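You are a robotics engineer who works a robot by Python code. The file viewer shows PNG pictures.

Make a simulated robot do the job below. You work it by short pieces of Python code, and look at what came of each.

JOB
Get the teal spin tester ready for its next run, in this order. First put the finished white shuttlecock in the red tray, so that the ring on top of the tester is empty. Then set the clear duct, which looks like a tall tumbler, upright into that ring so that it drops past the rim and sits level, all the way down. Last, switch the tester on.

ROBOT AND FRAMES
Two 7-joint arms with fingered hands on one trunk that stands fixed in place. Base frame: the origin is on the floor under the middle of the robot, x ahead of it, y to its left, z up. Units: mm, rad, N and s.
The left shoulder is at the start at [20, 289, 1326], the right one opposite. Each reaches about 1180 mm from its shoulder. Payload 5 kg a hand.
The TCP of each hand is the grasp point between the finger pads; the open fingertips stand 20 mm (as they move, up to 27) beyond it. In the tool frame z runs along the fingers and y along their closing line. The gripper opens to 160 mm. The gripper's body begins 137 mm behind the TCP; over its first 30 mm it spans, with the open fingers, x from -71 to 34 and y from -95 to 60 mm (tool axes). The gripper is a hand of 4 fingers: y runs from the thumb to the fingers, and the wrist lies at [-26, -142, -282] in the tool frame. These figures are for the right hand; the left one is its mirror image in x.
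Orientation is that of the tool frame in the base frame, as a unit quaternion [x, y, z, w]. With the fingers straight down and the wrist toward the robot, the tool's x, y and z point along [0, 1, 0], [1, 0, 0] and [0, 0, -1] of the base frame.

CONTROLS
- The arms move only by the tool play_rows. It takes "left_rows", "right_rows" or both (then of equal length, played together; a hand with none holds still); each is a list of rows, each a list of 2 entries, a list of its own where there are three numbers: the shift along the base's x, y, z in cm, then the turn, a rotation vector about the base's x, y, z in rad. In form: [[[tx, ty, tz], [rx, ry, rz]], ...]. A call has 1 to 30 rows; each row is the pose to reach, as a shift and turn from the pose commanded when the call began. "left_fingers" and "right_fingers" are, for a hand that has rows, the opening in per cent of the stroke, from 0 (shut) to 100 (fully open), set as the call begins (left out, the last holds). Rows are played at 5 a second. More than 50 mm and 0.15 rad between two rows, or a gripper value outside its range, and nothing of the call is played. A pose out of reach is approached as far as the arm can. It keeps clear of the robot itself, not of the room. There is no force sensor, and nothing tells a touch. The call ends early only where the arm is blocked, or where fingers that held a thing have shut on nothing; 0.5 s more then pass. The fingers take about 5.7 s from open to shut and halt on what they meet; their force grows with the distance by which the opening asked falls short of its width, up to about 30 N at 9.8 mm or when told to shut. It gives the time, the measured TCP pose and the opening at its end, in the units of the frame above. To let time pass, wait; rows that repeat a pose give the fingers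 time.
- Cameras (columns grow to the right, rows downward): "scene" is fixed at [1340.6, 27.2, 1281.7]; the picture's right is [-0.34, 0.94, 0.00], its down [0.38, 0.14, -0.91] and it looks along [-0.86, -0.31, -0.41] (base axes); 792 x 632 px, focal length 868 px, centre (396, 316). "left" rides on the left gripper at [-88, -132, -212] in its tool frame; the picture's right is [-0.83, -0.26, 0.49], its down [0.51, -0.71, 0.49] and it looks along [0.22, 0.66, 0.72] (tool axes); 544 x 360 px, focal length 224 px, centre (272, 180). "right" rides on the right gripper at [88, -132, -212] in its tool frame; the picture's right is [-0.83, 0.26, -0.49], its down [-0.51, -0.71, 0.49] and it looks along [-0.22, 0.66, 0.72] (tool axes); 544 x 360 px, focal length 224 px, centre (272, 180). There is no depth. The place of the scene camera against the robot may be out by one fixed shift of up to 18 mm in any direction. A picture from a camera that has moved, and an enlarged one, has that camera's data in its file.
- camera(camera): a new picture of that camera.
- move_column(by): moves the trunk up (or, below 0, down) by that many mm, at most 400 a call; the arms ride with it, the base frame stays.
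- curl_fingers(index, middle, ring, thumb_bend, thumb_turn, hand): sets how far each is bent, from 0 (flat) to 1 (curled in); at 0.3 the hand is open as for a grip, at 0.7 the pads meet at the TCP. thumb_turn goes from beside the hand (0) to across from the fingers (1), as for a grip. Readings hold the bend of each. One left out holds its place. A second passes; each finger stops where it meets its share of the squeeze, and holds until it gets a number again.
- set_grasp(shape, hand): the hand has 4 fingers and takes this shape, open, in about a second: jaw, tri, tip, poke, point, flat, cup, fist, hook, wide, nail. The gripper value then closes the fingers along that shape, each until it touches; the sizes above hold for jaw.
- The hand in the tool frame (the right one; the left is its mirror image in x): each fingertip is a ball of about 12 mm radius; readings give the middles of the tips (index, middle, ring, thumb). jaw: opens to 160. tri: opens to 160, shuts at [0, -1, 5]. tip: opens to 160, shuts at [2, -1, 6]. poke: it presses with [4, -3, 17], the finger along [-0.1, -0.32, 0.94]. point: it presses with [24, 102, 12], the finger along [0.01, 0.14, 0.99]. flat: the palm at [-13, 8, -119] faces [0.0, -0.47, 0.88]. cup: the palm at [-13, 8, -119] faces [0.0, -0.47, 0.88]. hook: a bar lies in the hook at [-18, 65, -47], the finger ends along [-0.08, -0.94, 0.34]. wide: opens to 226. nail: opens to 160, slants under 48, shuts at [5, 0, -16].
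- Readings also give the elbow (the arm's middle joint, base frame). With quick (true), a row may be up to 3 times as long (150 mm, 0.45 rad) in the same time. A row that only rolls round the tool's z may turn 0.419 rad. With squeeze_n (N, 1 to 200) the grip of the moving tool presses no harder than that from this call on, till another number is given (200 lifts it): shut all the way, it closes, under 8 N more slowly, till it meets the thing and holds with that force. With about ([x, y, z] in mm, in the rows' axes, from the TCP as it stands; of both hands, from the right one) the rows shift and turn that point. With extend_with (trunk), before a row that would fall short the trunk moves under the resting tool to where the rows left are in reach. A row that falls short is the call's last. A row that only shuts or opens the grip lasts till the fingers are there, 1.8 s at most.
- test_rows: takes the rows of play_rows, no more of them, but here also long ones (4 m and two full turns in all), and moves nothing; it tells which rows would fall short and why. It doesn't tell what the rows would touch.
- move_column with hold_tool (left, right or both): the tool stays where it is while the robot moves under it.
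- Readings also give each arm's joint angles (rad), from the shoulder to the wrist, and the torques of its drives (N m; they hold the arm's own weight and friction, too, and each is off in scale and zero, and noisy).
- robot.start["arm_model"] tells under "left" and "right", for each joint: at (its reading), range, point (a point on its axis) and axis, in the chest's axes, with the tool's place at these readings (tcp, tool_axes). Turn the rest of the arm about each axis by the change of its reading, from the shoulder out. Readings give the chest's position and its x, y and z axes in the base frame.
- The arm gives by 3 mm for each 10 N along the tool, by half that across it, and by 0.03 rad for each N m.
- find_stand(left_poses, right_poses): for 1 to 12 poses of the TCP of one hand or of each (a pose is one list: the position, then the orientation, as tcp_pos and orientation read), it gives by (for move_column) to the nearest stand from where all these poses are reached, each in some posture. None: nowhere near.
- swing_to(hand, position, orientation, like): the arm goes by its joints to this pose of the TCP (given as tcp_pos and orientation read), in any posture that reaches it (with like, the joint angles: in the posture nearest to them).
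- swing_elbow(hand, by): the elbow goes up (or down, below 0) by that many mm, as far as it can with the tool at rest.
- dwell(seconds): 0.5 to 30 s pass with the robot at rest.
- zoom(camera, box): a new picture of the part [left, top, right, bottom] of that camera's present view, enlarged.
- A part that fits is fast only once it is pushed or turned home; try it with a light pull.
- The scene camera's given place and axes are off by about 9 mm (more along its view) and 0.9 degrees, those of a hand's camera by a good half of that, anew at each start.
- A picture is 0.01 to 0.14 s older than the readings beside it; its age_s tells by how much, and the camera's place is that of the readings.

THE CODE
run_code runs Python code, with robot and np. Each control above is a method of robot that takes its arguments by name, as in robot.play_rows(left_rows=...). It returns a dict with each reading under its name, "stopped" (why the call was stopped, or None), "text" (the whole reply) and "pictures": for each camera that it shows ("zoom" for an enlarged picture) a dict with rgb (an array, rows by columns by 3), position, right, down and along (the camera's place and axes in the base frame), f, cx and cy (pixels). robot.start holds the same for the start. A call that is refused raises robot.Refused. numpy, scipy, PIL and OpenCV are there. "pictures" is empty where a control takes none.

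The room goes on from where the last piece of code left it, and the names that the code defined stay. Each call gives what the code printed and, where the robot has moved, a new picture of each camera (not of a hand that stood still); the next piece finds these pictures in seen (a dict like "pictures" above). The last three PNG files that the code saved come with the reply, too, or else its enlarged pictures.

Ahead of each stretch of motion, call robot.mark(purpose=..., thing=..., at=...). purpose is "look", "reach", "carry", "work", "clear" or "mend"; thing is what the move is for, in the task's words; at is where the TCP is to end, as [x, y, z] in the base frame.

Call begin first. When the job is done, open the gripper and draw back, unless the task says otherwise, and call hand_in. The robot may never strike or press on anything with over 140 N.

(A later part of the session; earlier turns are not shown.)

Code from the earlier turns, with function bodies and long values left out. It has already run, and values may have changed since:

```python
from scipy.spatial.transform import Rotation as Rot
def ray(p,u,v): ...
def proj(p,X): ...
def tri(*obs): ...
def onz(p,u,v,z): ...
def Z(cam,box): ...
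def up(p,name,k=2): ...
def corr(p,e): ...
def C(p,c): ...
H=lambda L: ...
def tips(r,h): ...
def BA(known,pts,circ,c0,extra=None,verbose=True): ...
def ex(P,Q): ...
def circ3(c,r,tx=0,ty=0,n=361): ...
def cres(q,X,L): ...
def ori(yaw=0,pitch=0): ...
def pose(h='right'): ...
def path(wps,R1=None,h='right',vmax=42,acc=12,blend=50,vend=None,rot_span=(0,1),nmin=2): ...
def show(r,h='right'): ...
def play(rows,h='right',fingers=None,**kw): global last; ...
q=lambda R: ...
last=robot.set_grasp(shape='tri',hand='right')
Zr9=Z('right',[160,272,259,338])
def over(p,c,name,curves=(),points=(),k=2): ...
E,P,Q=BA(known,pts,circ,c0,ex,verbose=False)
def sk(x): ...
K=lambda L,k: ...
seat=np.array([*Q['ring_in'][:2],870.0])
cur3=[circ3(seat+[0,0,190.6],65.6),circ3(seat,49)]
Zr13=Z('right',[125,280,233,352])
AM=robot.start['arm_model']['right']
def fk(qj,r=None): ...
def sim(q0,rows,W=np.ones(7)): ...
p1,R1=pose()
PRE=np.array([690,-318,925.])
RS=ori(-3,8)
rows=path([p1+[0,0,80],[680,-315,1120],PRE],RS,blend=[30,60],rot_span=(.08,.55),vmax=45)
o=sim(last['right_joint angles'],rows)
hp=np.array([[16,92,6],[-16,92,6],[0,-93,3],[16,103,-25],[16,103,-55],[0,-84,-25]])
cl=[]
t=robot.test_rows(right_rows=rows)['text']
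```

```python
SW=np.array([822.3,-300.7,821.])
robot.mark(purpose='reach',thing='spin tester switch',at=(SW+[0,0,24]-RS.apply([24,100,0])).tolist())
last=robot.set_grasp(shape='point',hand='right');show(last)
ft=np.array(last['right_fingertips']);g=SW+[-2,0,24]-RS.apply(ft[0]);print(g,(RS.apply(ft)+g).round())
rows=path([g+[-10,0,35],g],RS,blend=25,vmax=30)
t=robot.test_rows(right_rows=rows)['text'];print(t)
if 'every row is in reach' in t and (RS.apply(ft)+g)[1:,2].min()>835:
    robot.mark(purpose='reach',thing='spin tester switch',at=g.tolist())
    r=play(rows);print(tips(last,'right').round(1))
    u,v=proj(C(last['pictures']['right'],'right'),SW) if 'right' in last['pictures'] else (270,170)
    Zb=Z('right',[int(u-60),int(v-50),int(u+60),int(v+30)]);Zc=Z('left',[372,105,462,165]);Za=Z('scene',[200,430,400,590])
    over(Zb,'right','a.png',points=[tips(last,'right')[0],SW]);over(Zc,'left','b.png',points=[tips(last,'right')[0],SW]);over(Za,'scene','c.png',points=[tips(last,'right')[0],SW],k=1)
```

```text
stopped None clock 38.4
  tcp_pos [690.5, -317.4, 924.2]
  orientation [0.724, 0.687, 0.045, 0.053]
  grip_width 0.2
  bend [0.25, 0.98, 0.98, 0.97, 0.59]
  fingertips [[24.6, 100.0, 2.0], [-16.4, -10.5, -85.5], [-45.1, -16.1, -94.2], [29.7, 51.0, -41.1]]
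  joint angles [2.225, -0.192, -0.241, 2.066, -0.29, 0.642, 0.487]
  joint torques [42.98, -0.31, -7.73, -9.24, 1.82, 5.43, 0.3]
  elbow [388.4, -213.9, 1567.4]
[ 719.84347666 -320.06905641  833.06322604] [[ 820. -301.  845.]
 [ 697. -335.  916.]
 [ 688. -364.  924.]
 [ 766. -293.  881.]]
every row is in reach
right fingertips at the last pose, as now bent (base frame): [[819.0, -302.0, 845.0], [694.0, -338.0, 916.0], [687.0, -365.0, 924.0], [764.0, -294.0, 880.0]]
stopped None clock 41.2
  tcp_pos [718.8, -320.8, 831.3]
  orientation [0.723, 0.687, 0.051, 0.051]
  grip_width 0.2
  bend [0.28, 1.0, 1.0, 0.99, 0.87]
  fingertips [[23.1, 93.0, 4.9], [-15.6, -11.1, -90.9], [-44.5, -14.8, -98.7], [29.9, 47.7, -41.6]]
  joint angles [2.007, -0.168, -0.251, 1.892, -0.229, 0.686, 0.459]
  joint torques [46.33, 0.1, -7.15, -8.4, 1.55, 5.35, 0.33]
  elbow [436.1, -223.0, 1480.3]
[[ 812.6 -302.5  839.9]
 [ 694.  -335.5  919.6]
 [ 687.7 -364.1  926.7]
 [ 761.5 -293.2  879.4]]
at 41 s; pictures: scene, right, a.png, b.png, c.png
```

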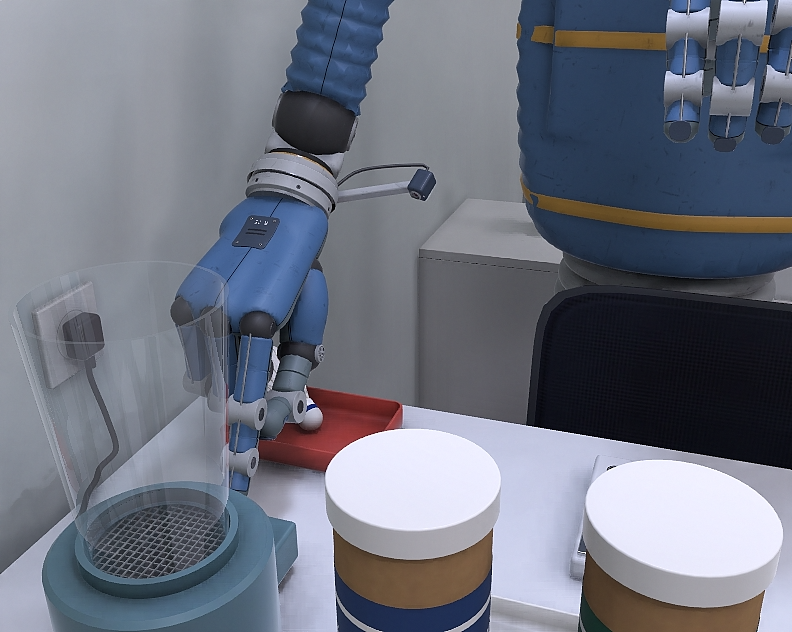

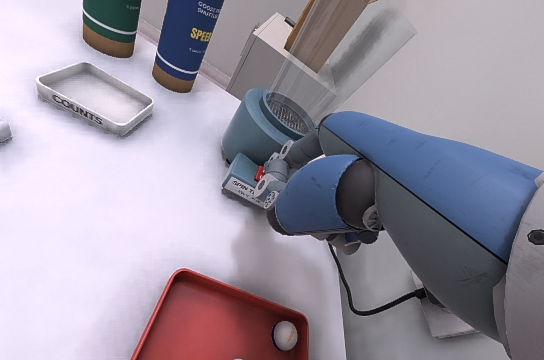

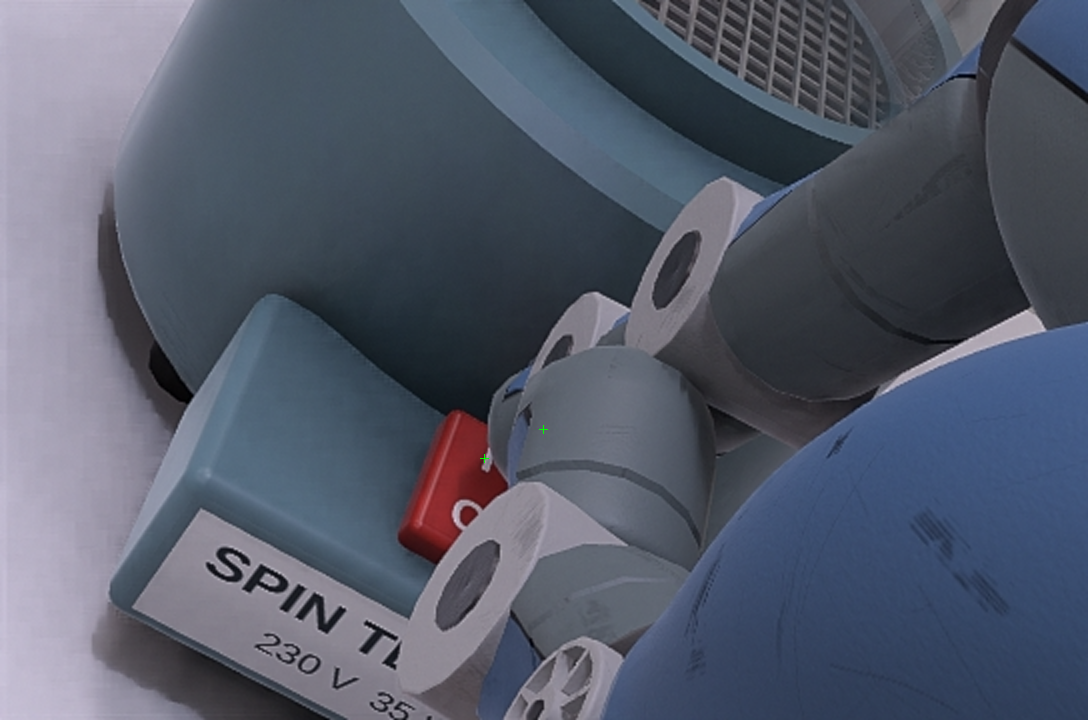

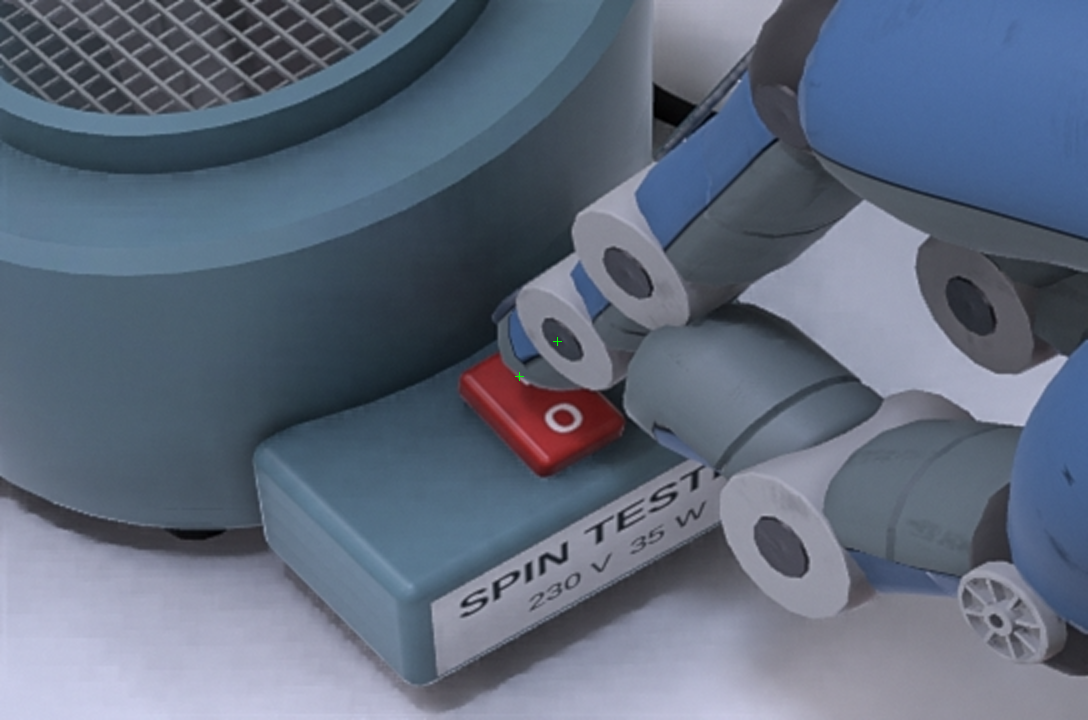

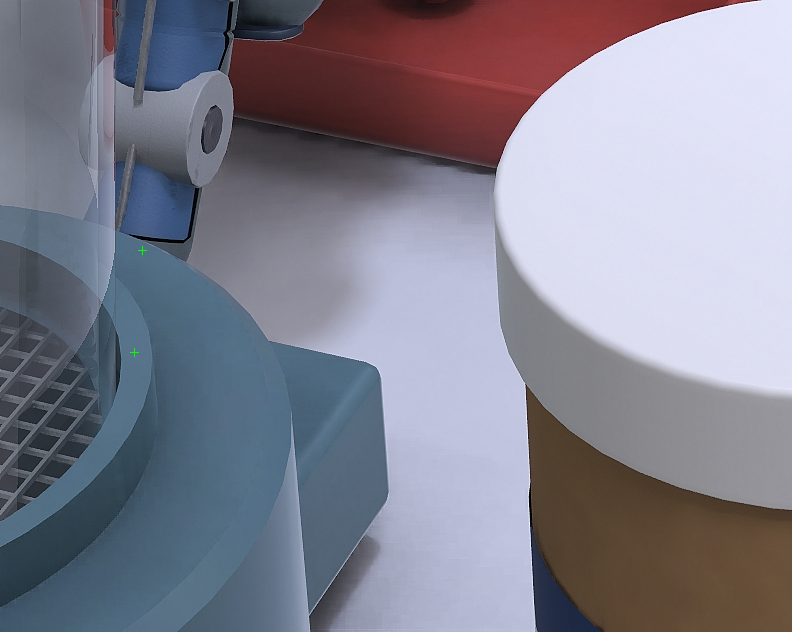

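```python
p1,R1=pose();tp=tips(last,'right')[0]
a=p1+np.array([823.0,-300.8,838.5])-tp;g=a+[0,0,-9.5]
robot.mark(purpose='work',thing='spin tester switch',at=g.tolist())
Zoff=Zc;Zoffr=Zb
r=play(path([a,g],blend=3,vmax=4,acc=3,vend=2));print(tips(last,'right').round(1))
Zb=Z('right',[205,135,295,195]);Zc=Z('left',[372,105,462,165])
over(Zb,'right','a.png',points=[tips(last,'right')[0]]);over(Zc,'left','b.png',points=[tips(last,'right')[0]])
```

```text
stopped None clock 43.3
  tcp_pos [728.2, -319.9, 820.9]
  orientation [0.723, 0.687, 0.051, 0.051]
  grip_width 153.5
  bend [0.29, 1.0, 1.0, 0.99, 0.87]
  fingertips [[23.4, 99.9, -1.1], [-15.6, -11.1, -90.9], [-44.5, -14.8, -98.7], [29.9, 47.7, -41.6]]
  joint angles [1.976, -0.173, -0.258, 1.85, -0.227, 0.674, 0.471]
  joint torques [49.34, -0.39, -7.58, -9.33, 1.93, 5.89, 0.33]
  elbow [441.8, -221.1, 1470.9]
[[ 828.  -301.6  836.4]
 [ 703.4 -334.6  909.2]
 [ 697.1 -363.2  916.3]
 [ 770.9 -292.3  869. ]]
at 43 s; pictures: scene, right, a.png, b.png
```

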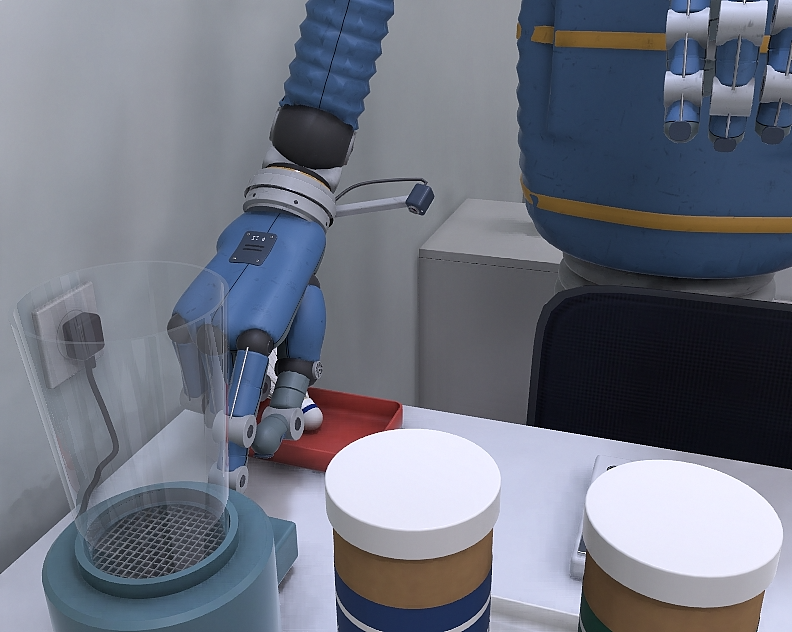

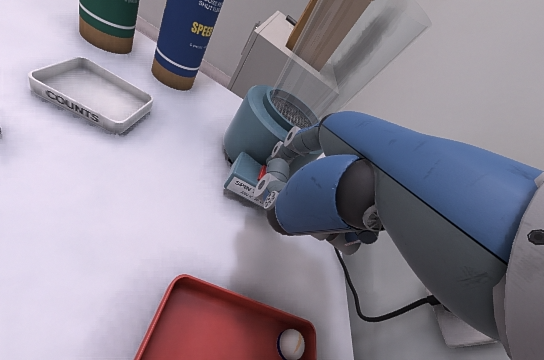

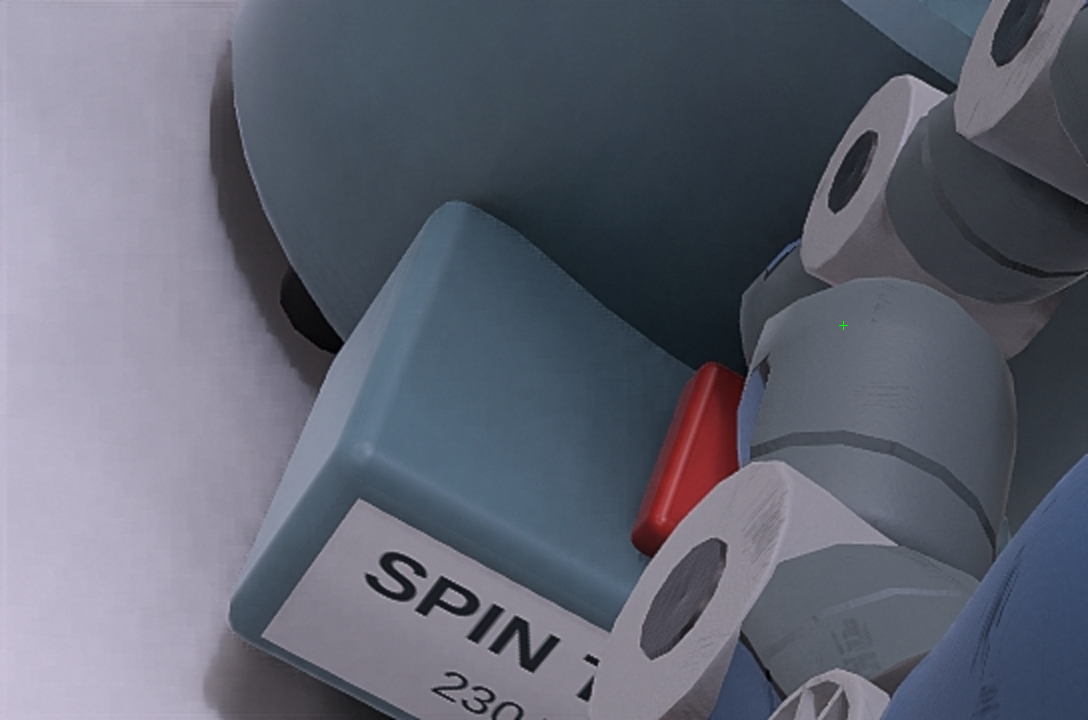

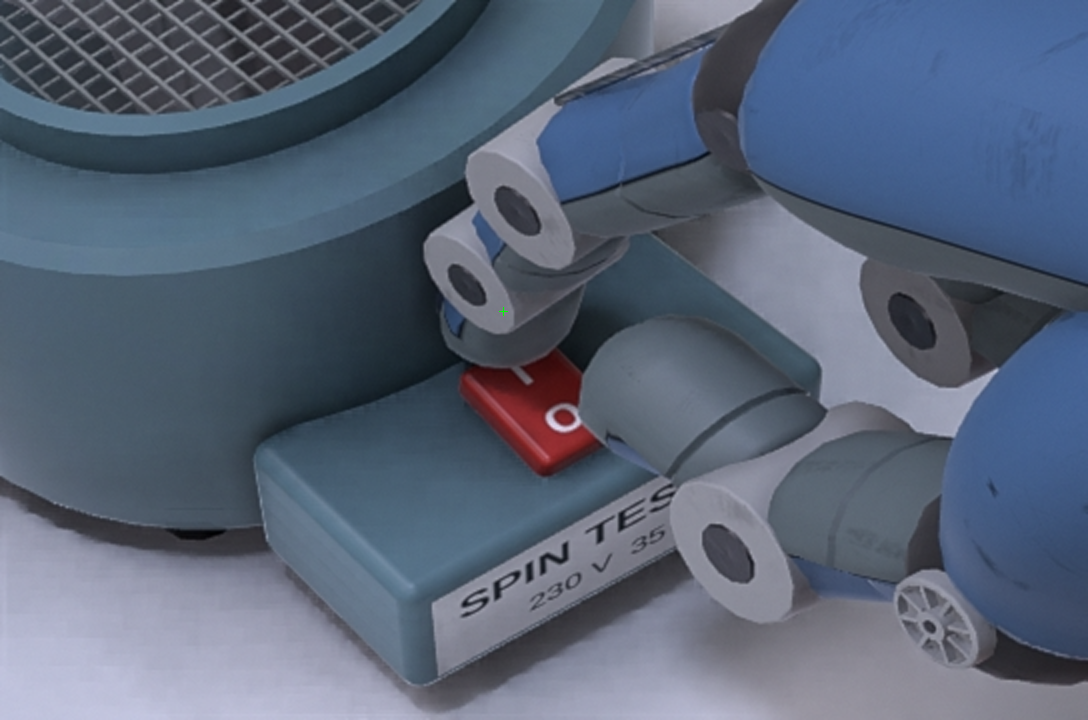

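```python
p1,R1=pose();g=p1+[-4,0.6,-6.5]
robot.mark(purpose='work',thing='spin tester switch',at=g.tolist())
r=play(path([g],vmax=4,acc=3,vend=2),squeeze_n=30);print(tips(last,'right').round(1))
Zb=Z('right',[205,135,295,195]);Zc=Z('left',[372,105,462,165])
over(Zb,'right','a.png',points=[tips(last,'right')[0]]);over(Zc,'left','b.png',points=[tips(last,'right')[0]])
```

```text
stopped None clock 44.4
  tcp_pos [724.6, -319.8, 816.0]
  orientation [0.723, 0.687, 0.054, 0.053]
  grip_width 0.0
  bend [0.27, 1.0, 1.0, 0.99, 0.87]
  fingertips [[23.3, 101.0, 0.2], [-15.6, -11.1, -90.9], [-44.5, -14.8, -98.7], [29.9, 47.7, -41.6]]
  joint angles [1.963, -0.178, -0.26, 1.854, -0.213, 0.693, 0.468]
  joint torques [45.97, -0.99, -7.18, -7.81, 1.52, 4.92, 0.19]
  elbow [438.7, -220.1, 1466.3]
[[ 825.5 -301.7  831.2]
 [ 699.1 -334.6  904.1]
 [ 692.8 -363.2  911.1]
 [ 766.9 -292.3  864.5]]
at 45 s; pictures: scene, right, a.png, b.png
```

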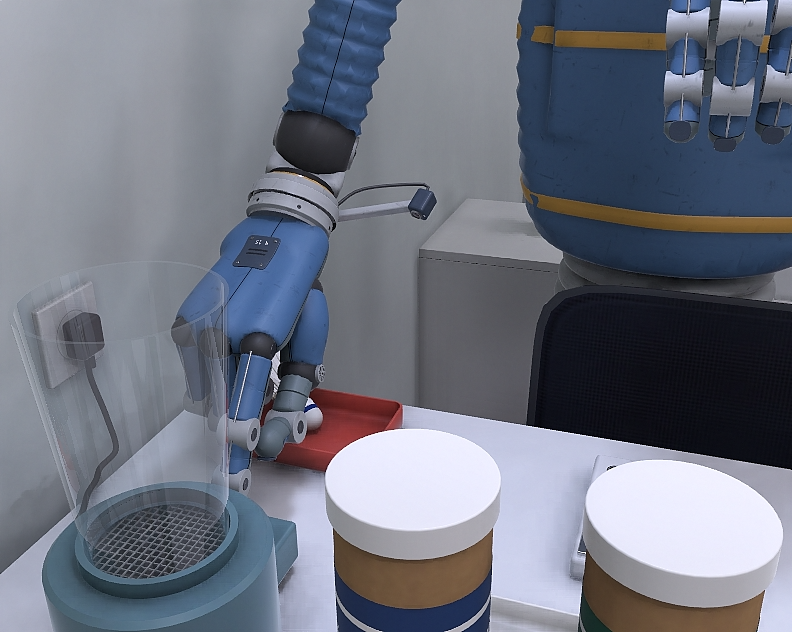

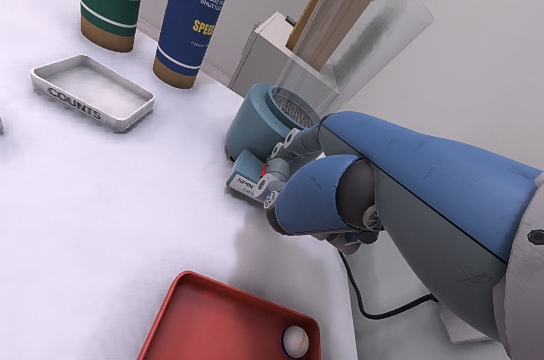

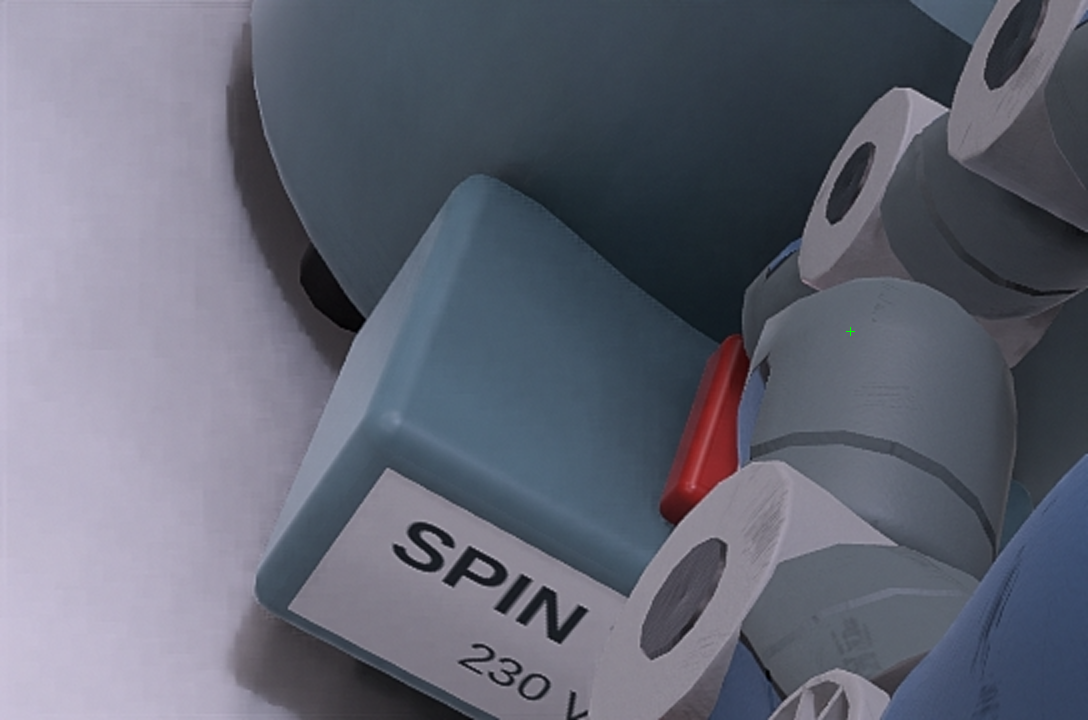

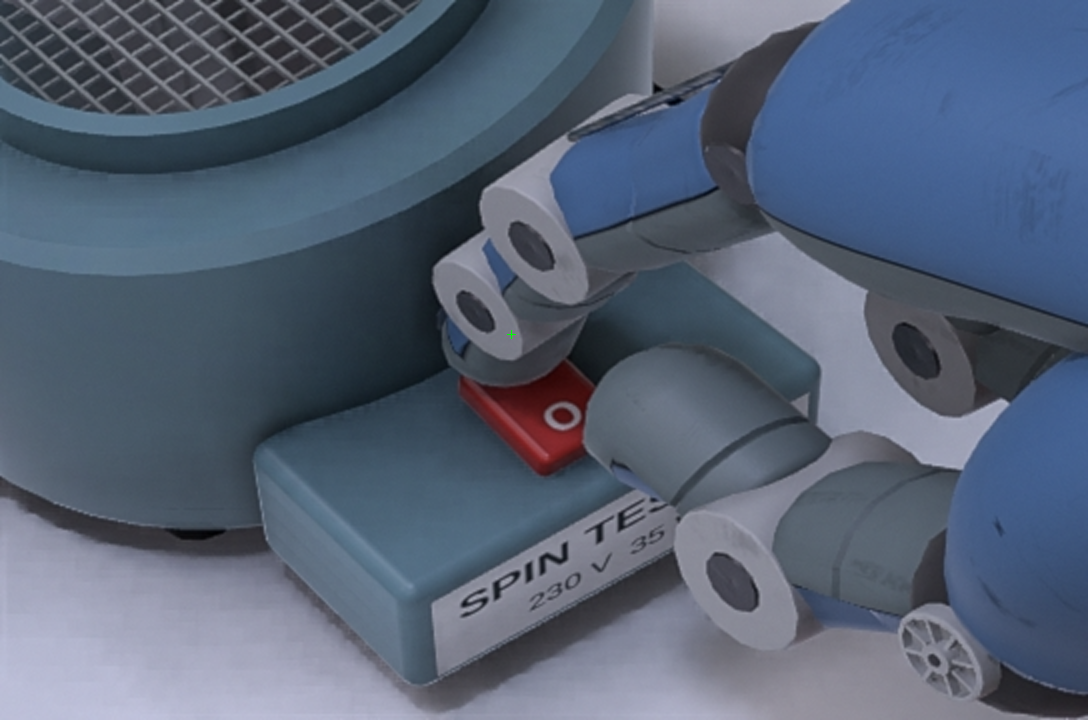

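```python
p1,R1=pose();g=p1+[-1,0.3,-5]
robot.mark(purpose='work',thing='spin tester switch',at=g.tolist())
r=play(path([g],vmax=4,acc=3,vend=2));print(tips(last,'right').round(1))
Zb=Z('right',[205,135,295,195]);Zc=Z('left',[372,105,462,165])
over(Zb,'right','a.png',points=[tips(last,'right')[0]]);over(Zc,'left','b.png',points=[tips(last,'right')[0]])
```

```text
stopped None clock 45.8
  tcp_pos [725.2, -318.5, 812.4]
  orientation [0.723, 0.686, 0.055, 0.054]
  grip_width 0.0
  bend [0.28, 1.0, 1.0, 0.99, 0.87]
  fingertips [[24.4, 100.6, -1.4], [-15.6, -11.1, -90.9], [-44.5, -14.8, -98.7], [29.9, 47.7, -41.6]]
  joint angles [1.955, -0.18, -0.26, 1.852, -0.204, 0.703, 0.464]
  joint torques [43.94, -0.13, -6.95, -6.56, 1.12, 4.23, 0.12]
  elbow [443.0, -219.4, 1461.3]
[[ 825.5 -299.4  829.4]
 [ 699.5 -333.3  900.4]
 [ 693.1 -361.9  907.4]
 [ 767.4 -291.   861. ]]
at 46 s; pictures: scene, right, a.png, b.png
```

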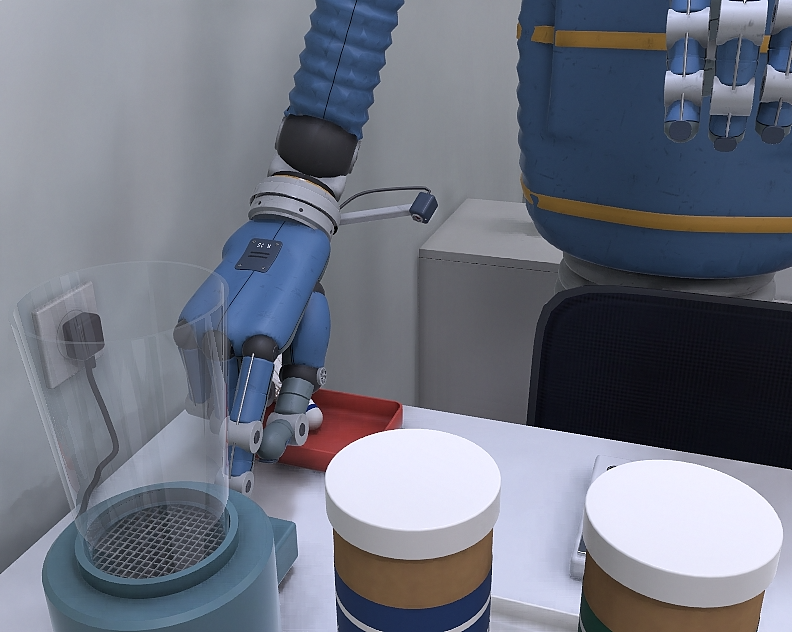

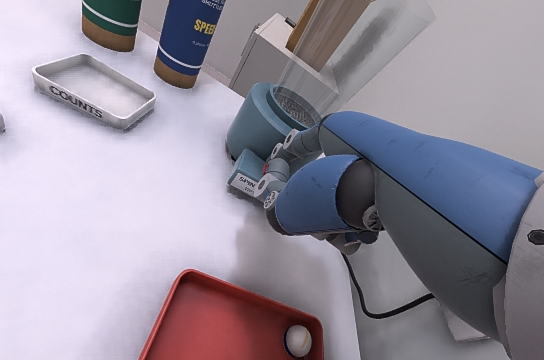

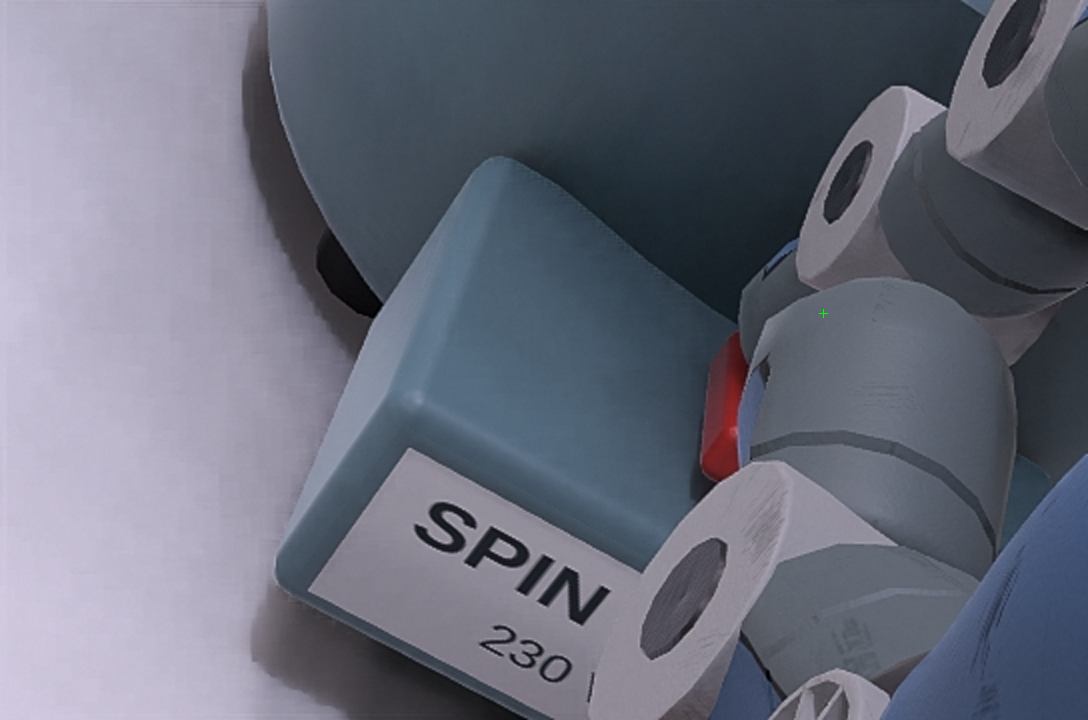

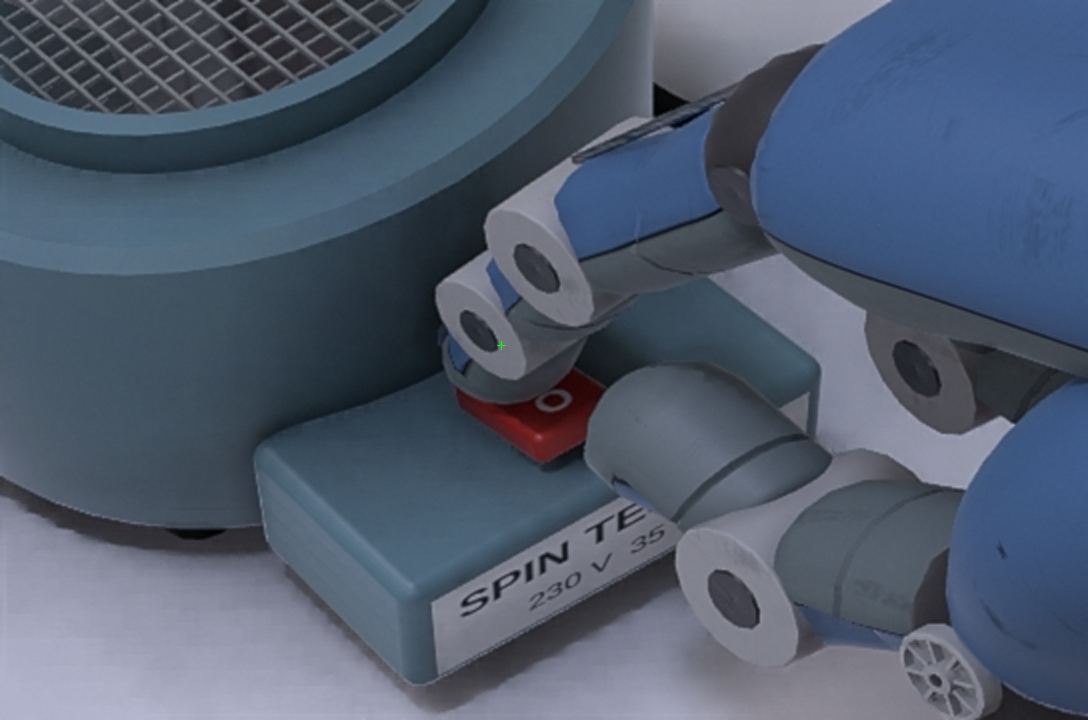

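```python
p1,R1=pose();END=np.array([620,-325,1000.])
rows=path([p1+[-2,0,50],END],blend=25)
print(sim(last['right_joint angles'],rows)[:,8].min(),robot.test_rows(right_rows=rows)['text'])
robot.mark(purpose='clear',thing='spin tester switch',at=END.tolist())
r=play(rows)
last=robot.set_grasp(shape='jaw',hand='right');show(last)
pr=robot.camera(camera='right')['pictures']['right'];u,v=proj(C(pr,'right'),SW+[40,0,25])
Zb=Z('right',[int(u-66),int(v-44),int(u+66),int(v+44)]);Zc=Z('left',[352,85,472,165]);Za=Z('scene',[0,240,440,600])
over(Zb,'right','a.png');over(Zc,'left','b.png');over(Za,'scene','c.png',cur3[:1],k=1)
```

```text
-216.02375073452728 every row is in reach
right fingertips at the last pose, as now bent (base frame): [[719.0, -306.0, 1012.0], [594.0, -342.0, 1085.0], [587.0, -369.0, 1093.0], [662.0, -298.0, 1046.0]]
stopped None clock 50.8
  tcp_pos [618.1, -326.7, 998.0]
  orientation [0.723, 0.687, 0.051, 0.051]
  grip_width 0.0
  bend [0.28, 1.0, 1.0, 1.0, 0.87]
  fingertips [[23.8, 98.5, -0.1], [-15.6, -11.1, -90.9], [-44.5, -14.8, -98.7], [29.9, 47.7, -41.6]]
  joint angles [2.443, -0.173, -0.244, 2.297, -0.36, 0.675, 0.475]
  joint torques [37.99, 0.19, -5.68, -9.13, 1.59, 5.31, 0.19]
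  elbow [329.4, -218.6, 1644.2]
stopped None clock 51.8
  tcp_pos [618.2, -326.7, 997.8]
  orientation [0.722, 0.688, 0.05, 0.051]
  grip_width 150.3
  bend [0.3, 0.33, 0.36, 0.33, 0.97]
  fingertips [[11.0, 91.6, 5.4], [-19.0, 86.3, 7.4], [-48.6, 79.2, 2.4], [1.1, -85.4, 5.0]]
  joint angles [2.443, -0.168, -0.244, 2.297, -0.365, 0.674, 0.475]
  joint torques [38.36, -0.62, -6.07, -8.96, 1.79, 5.51, 0.19]
  elbow [329.2, -219.7, 1643.2]
at 52 s; pictures: scene, right, a.png, b.png, c.png
```

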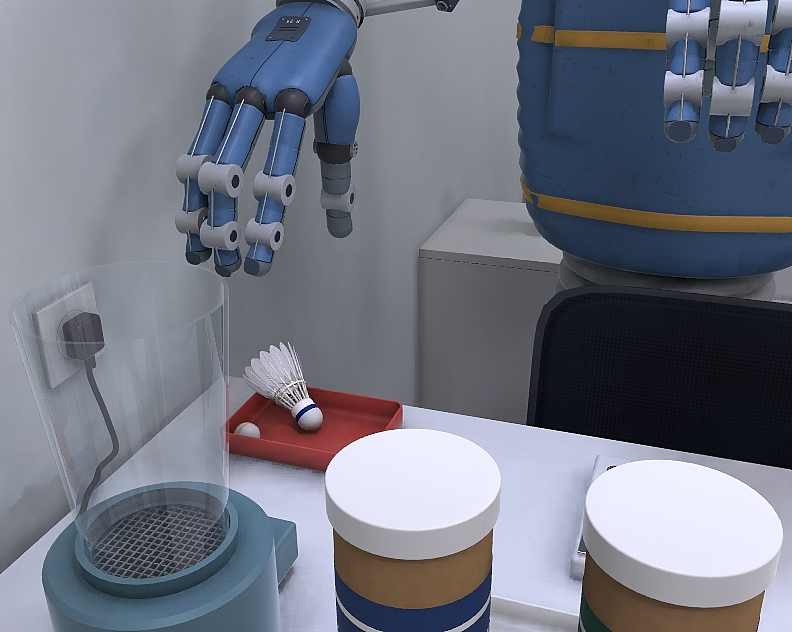

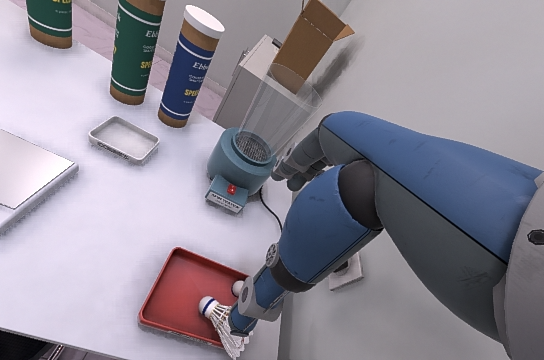

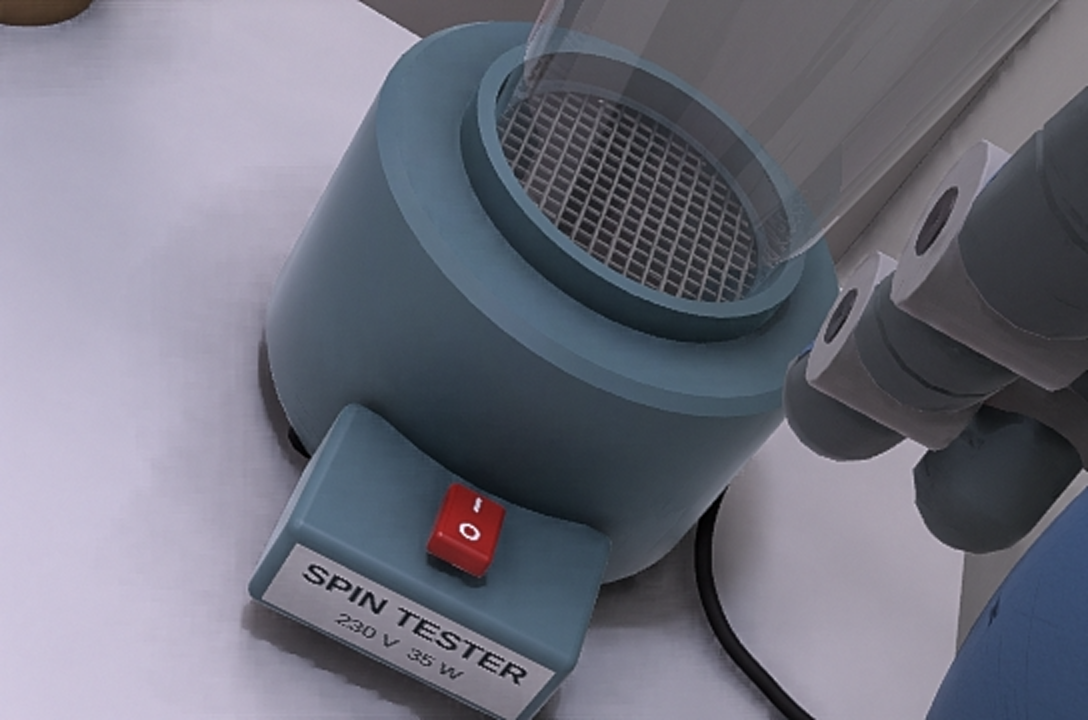

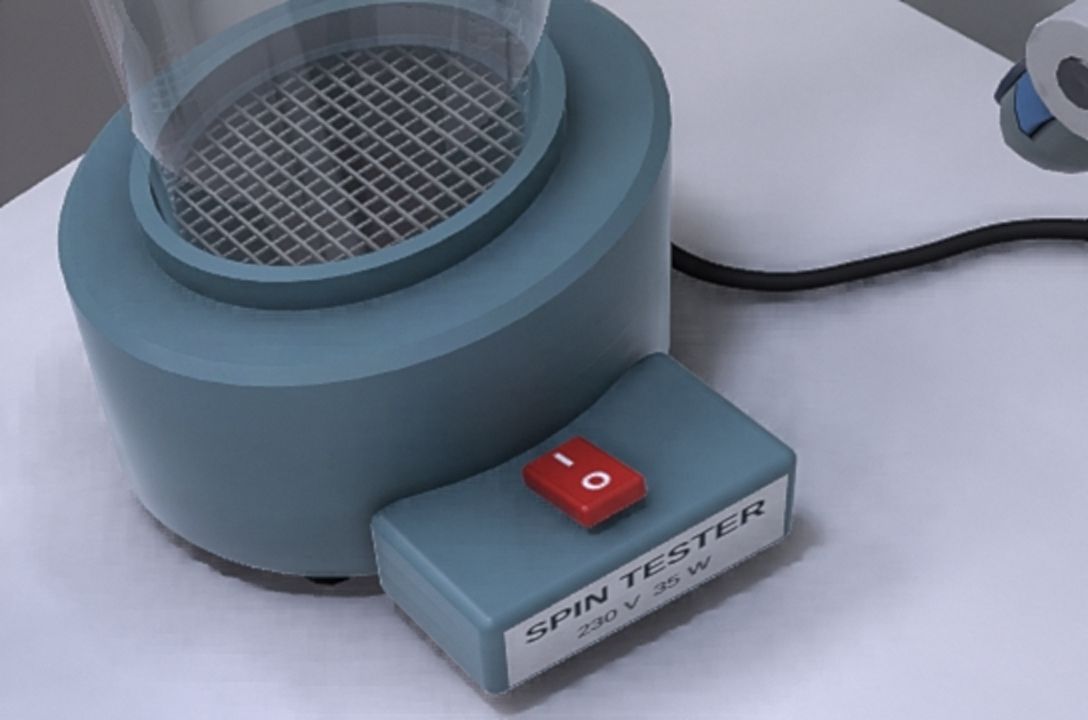

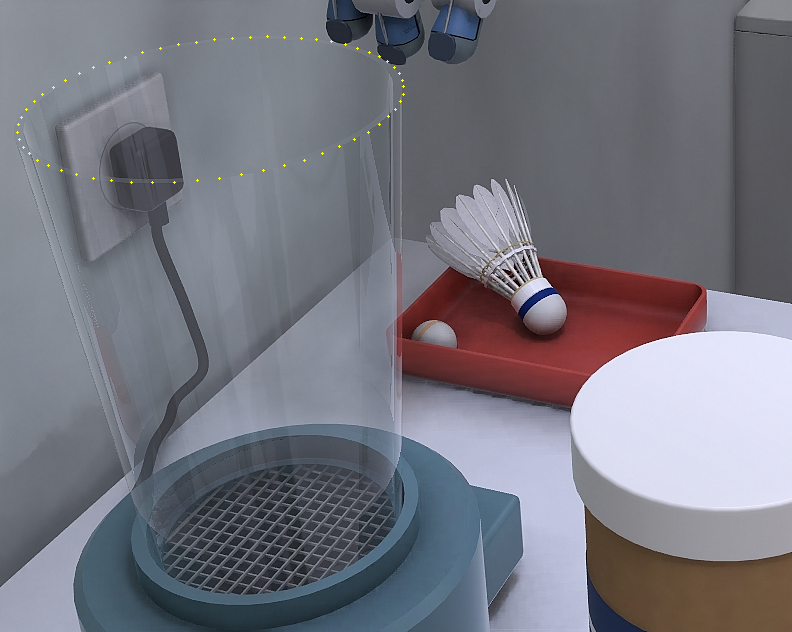

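Request:
hand_in()

```text
Handed in.
```

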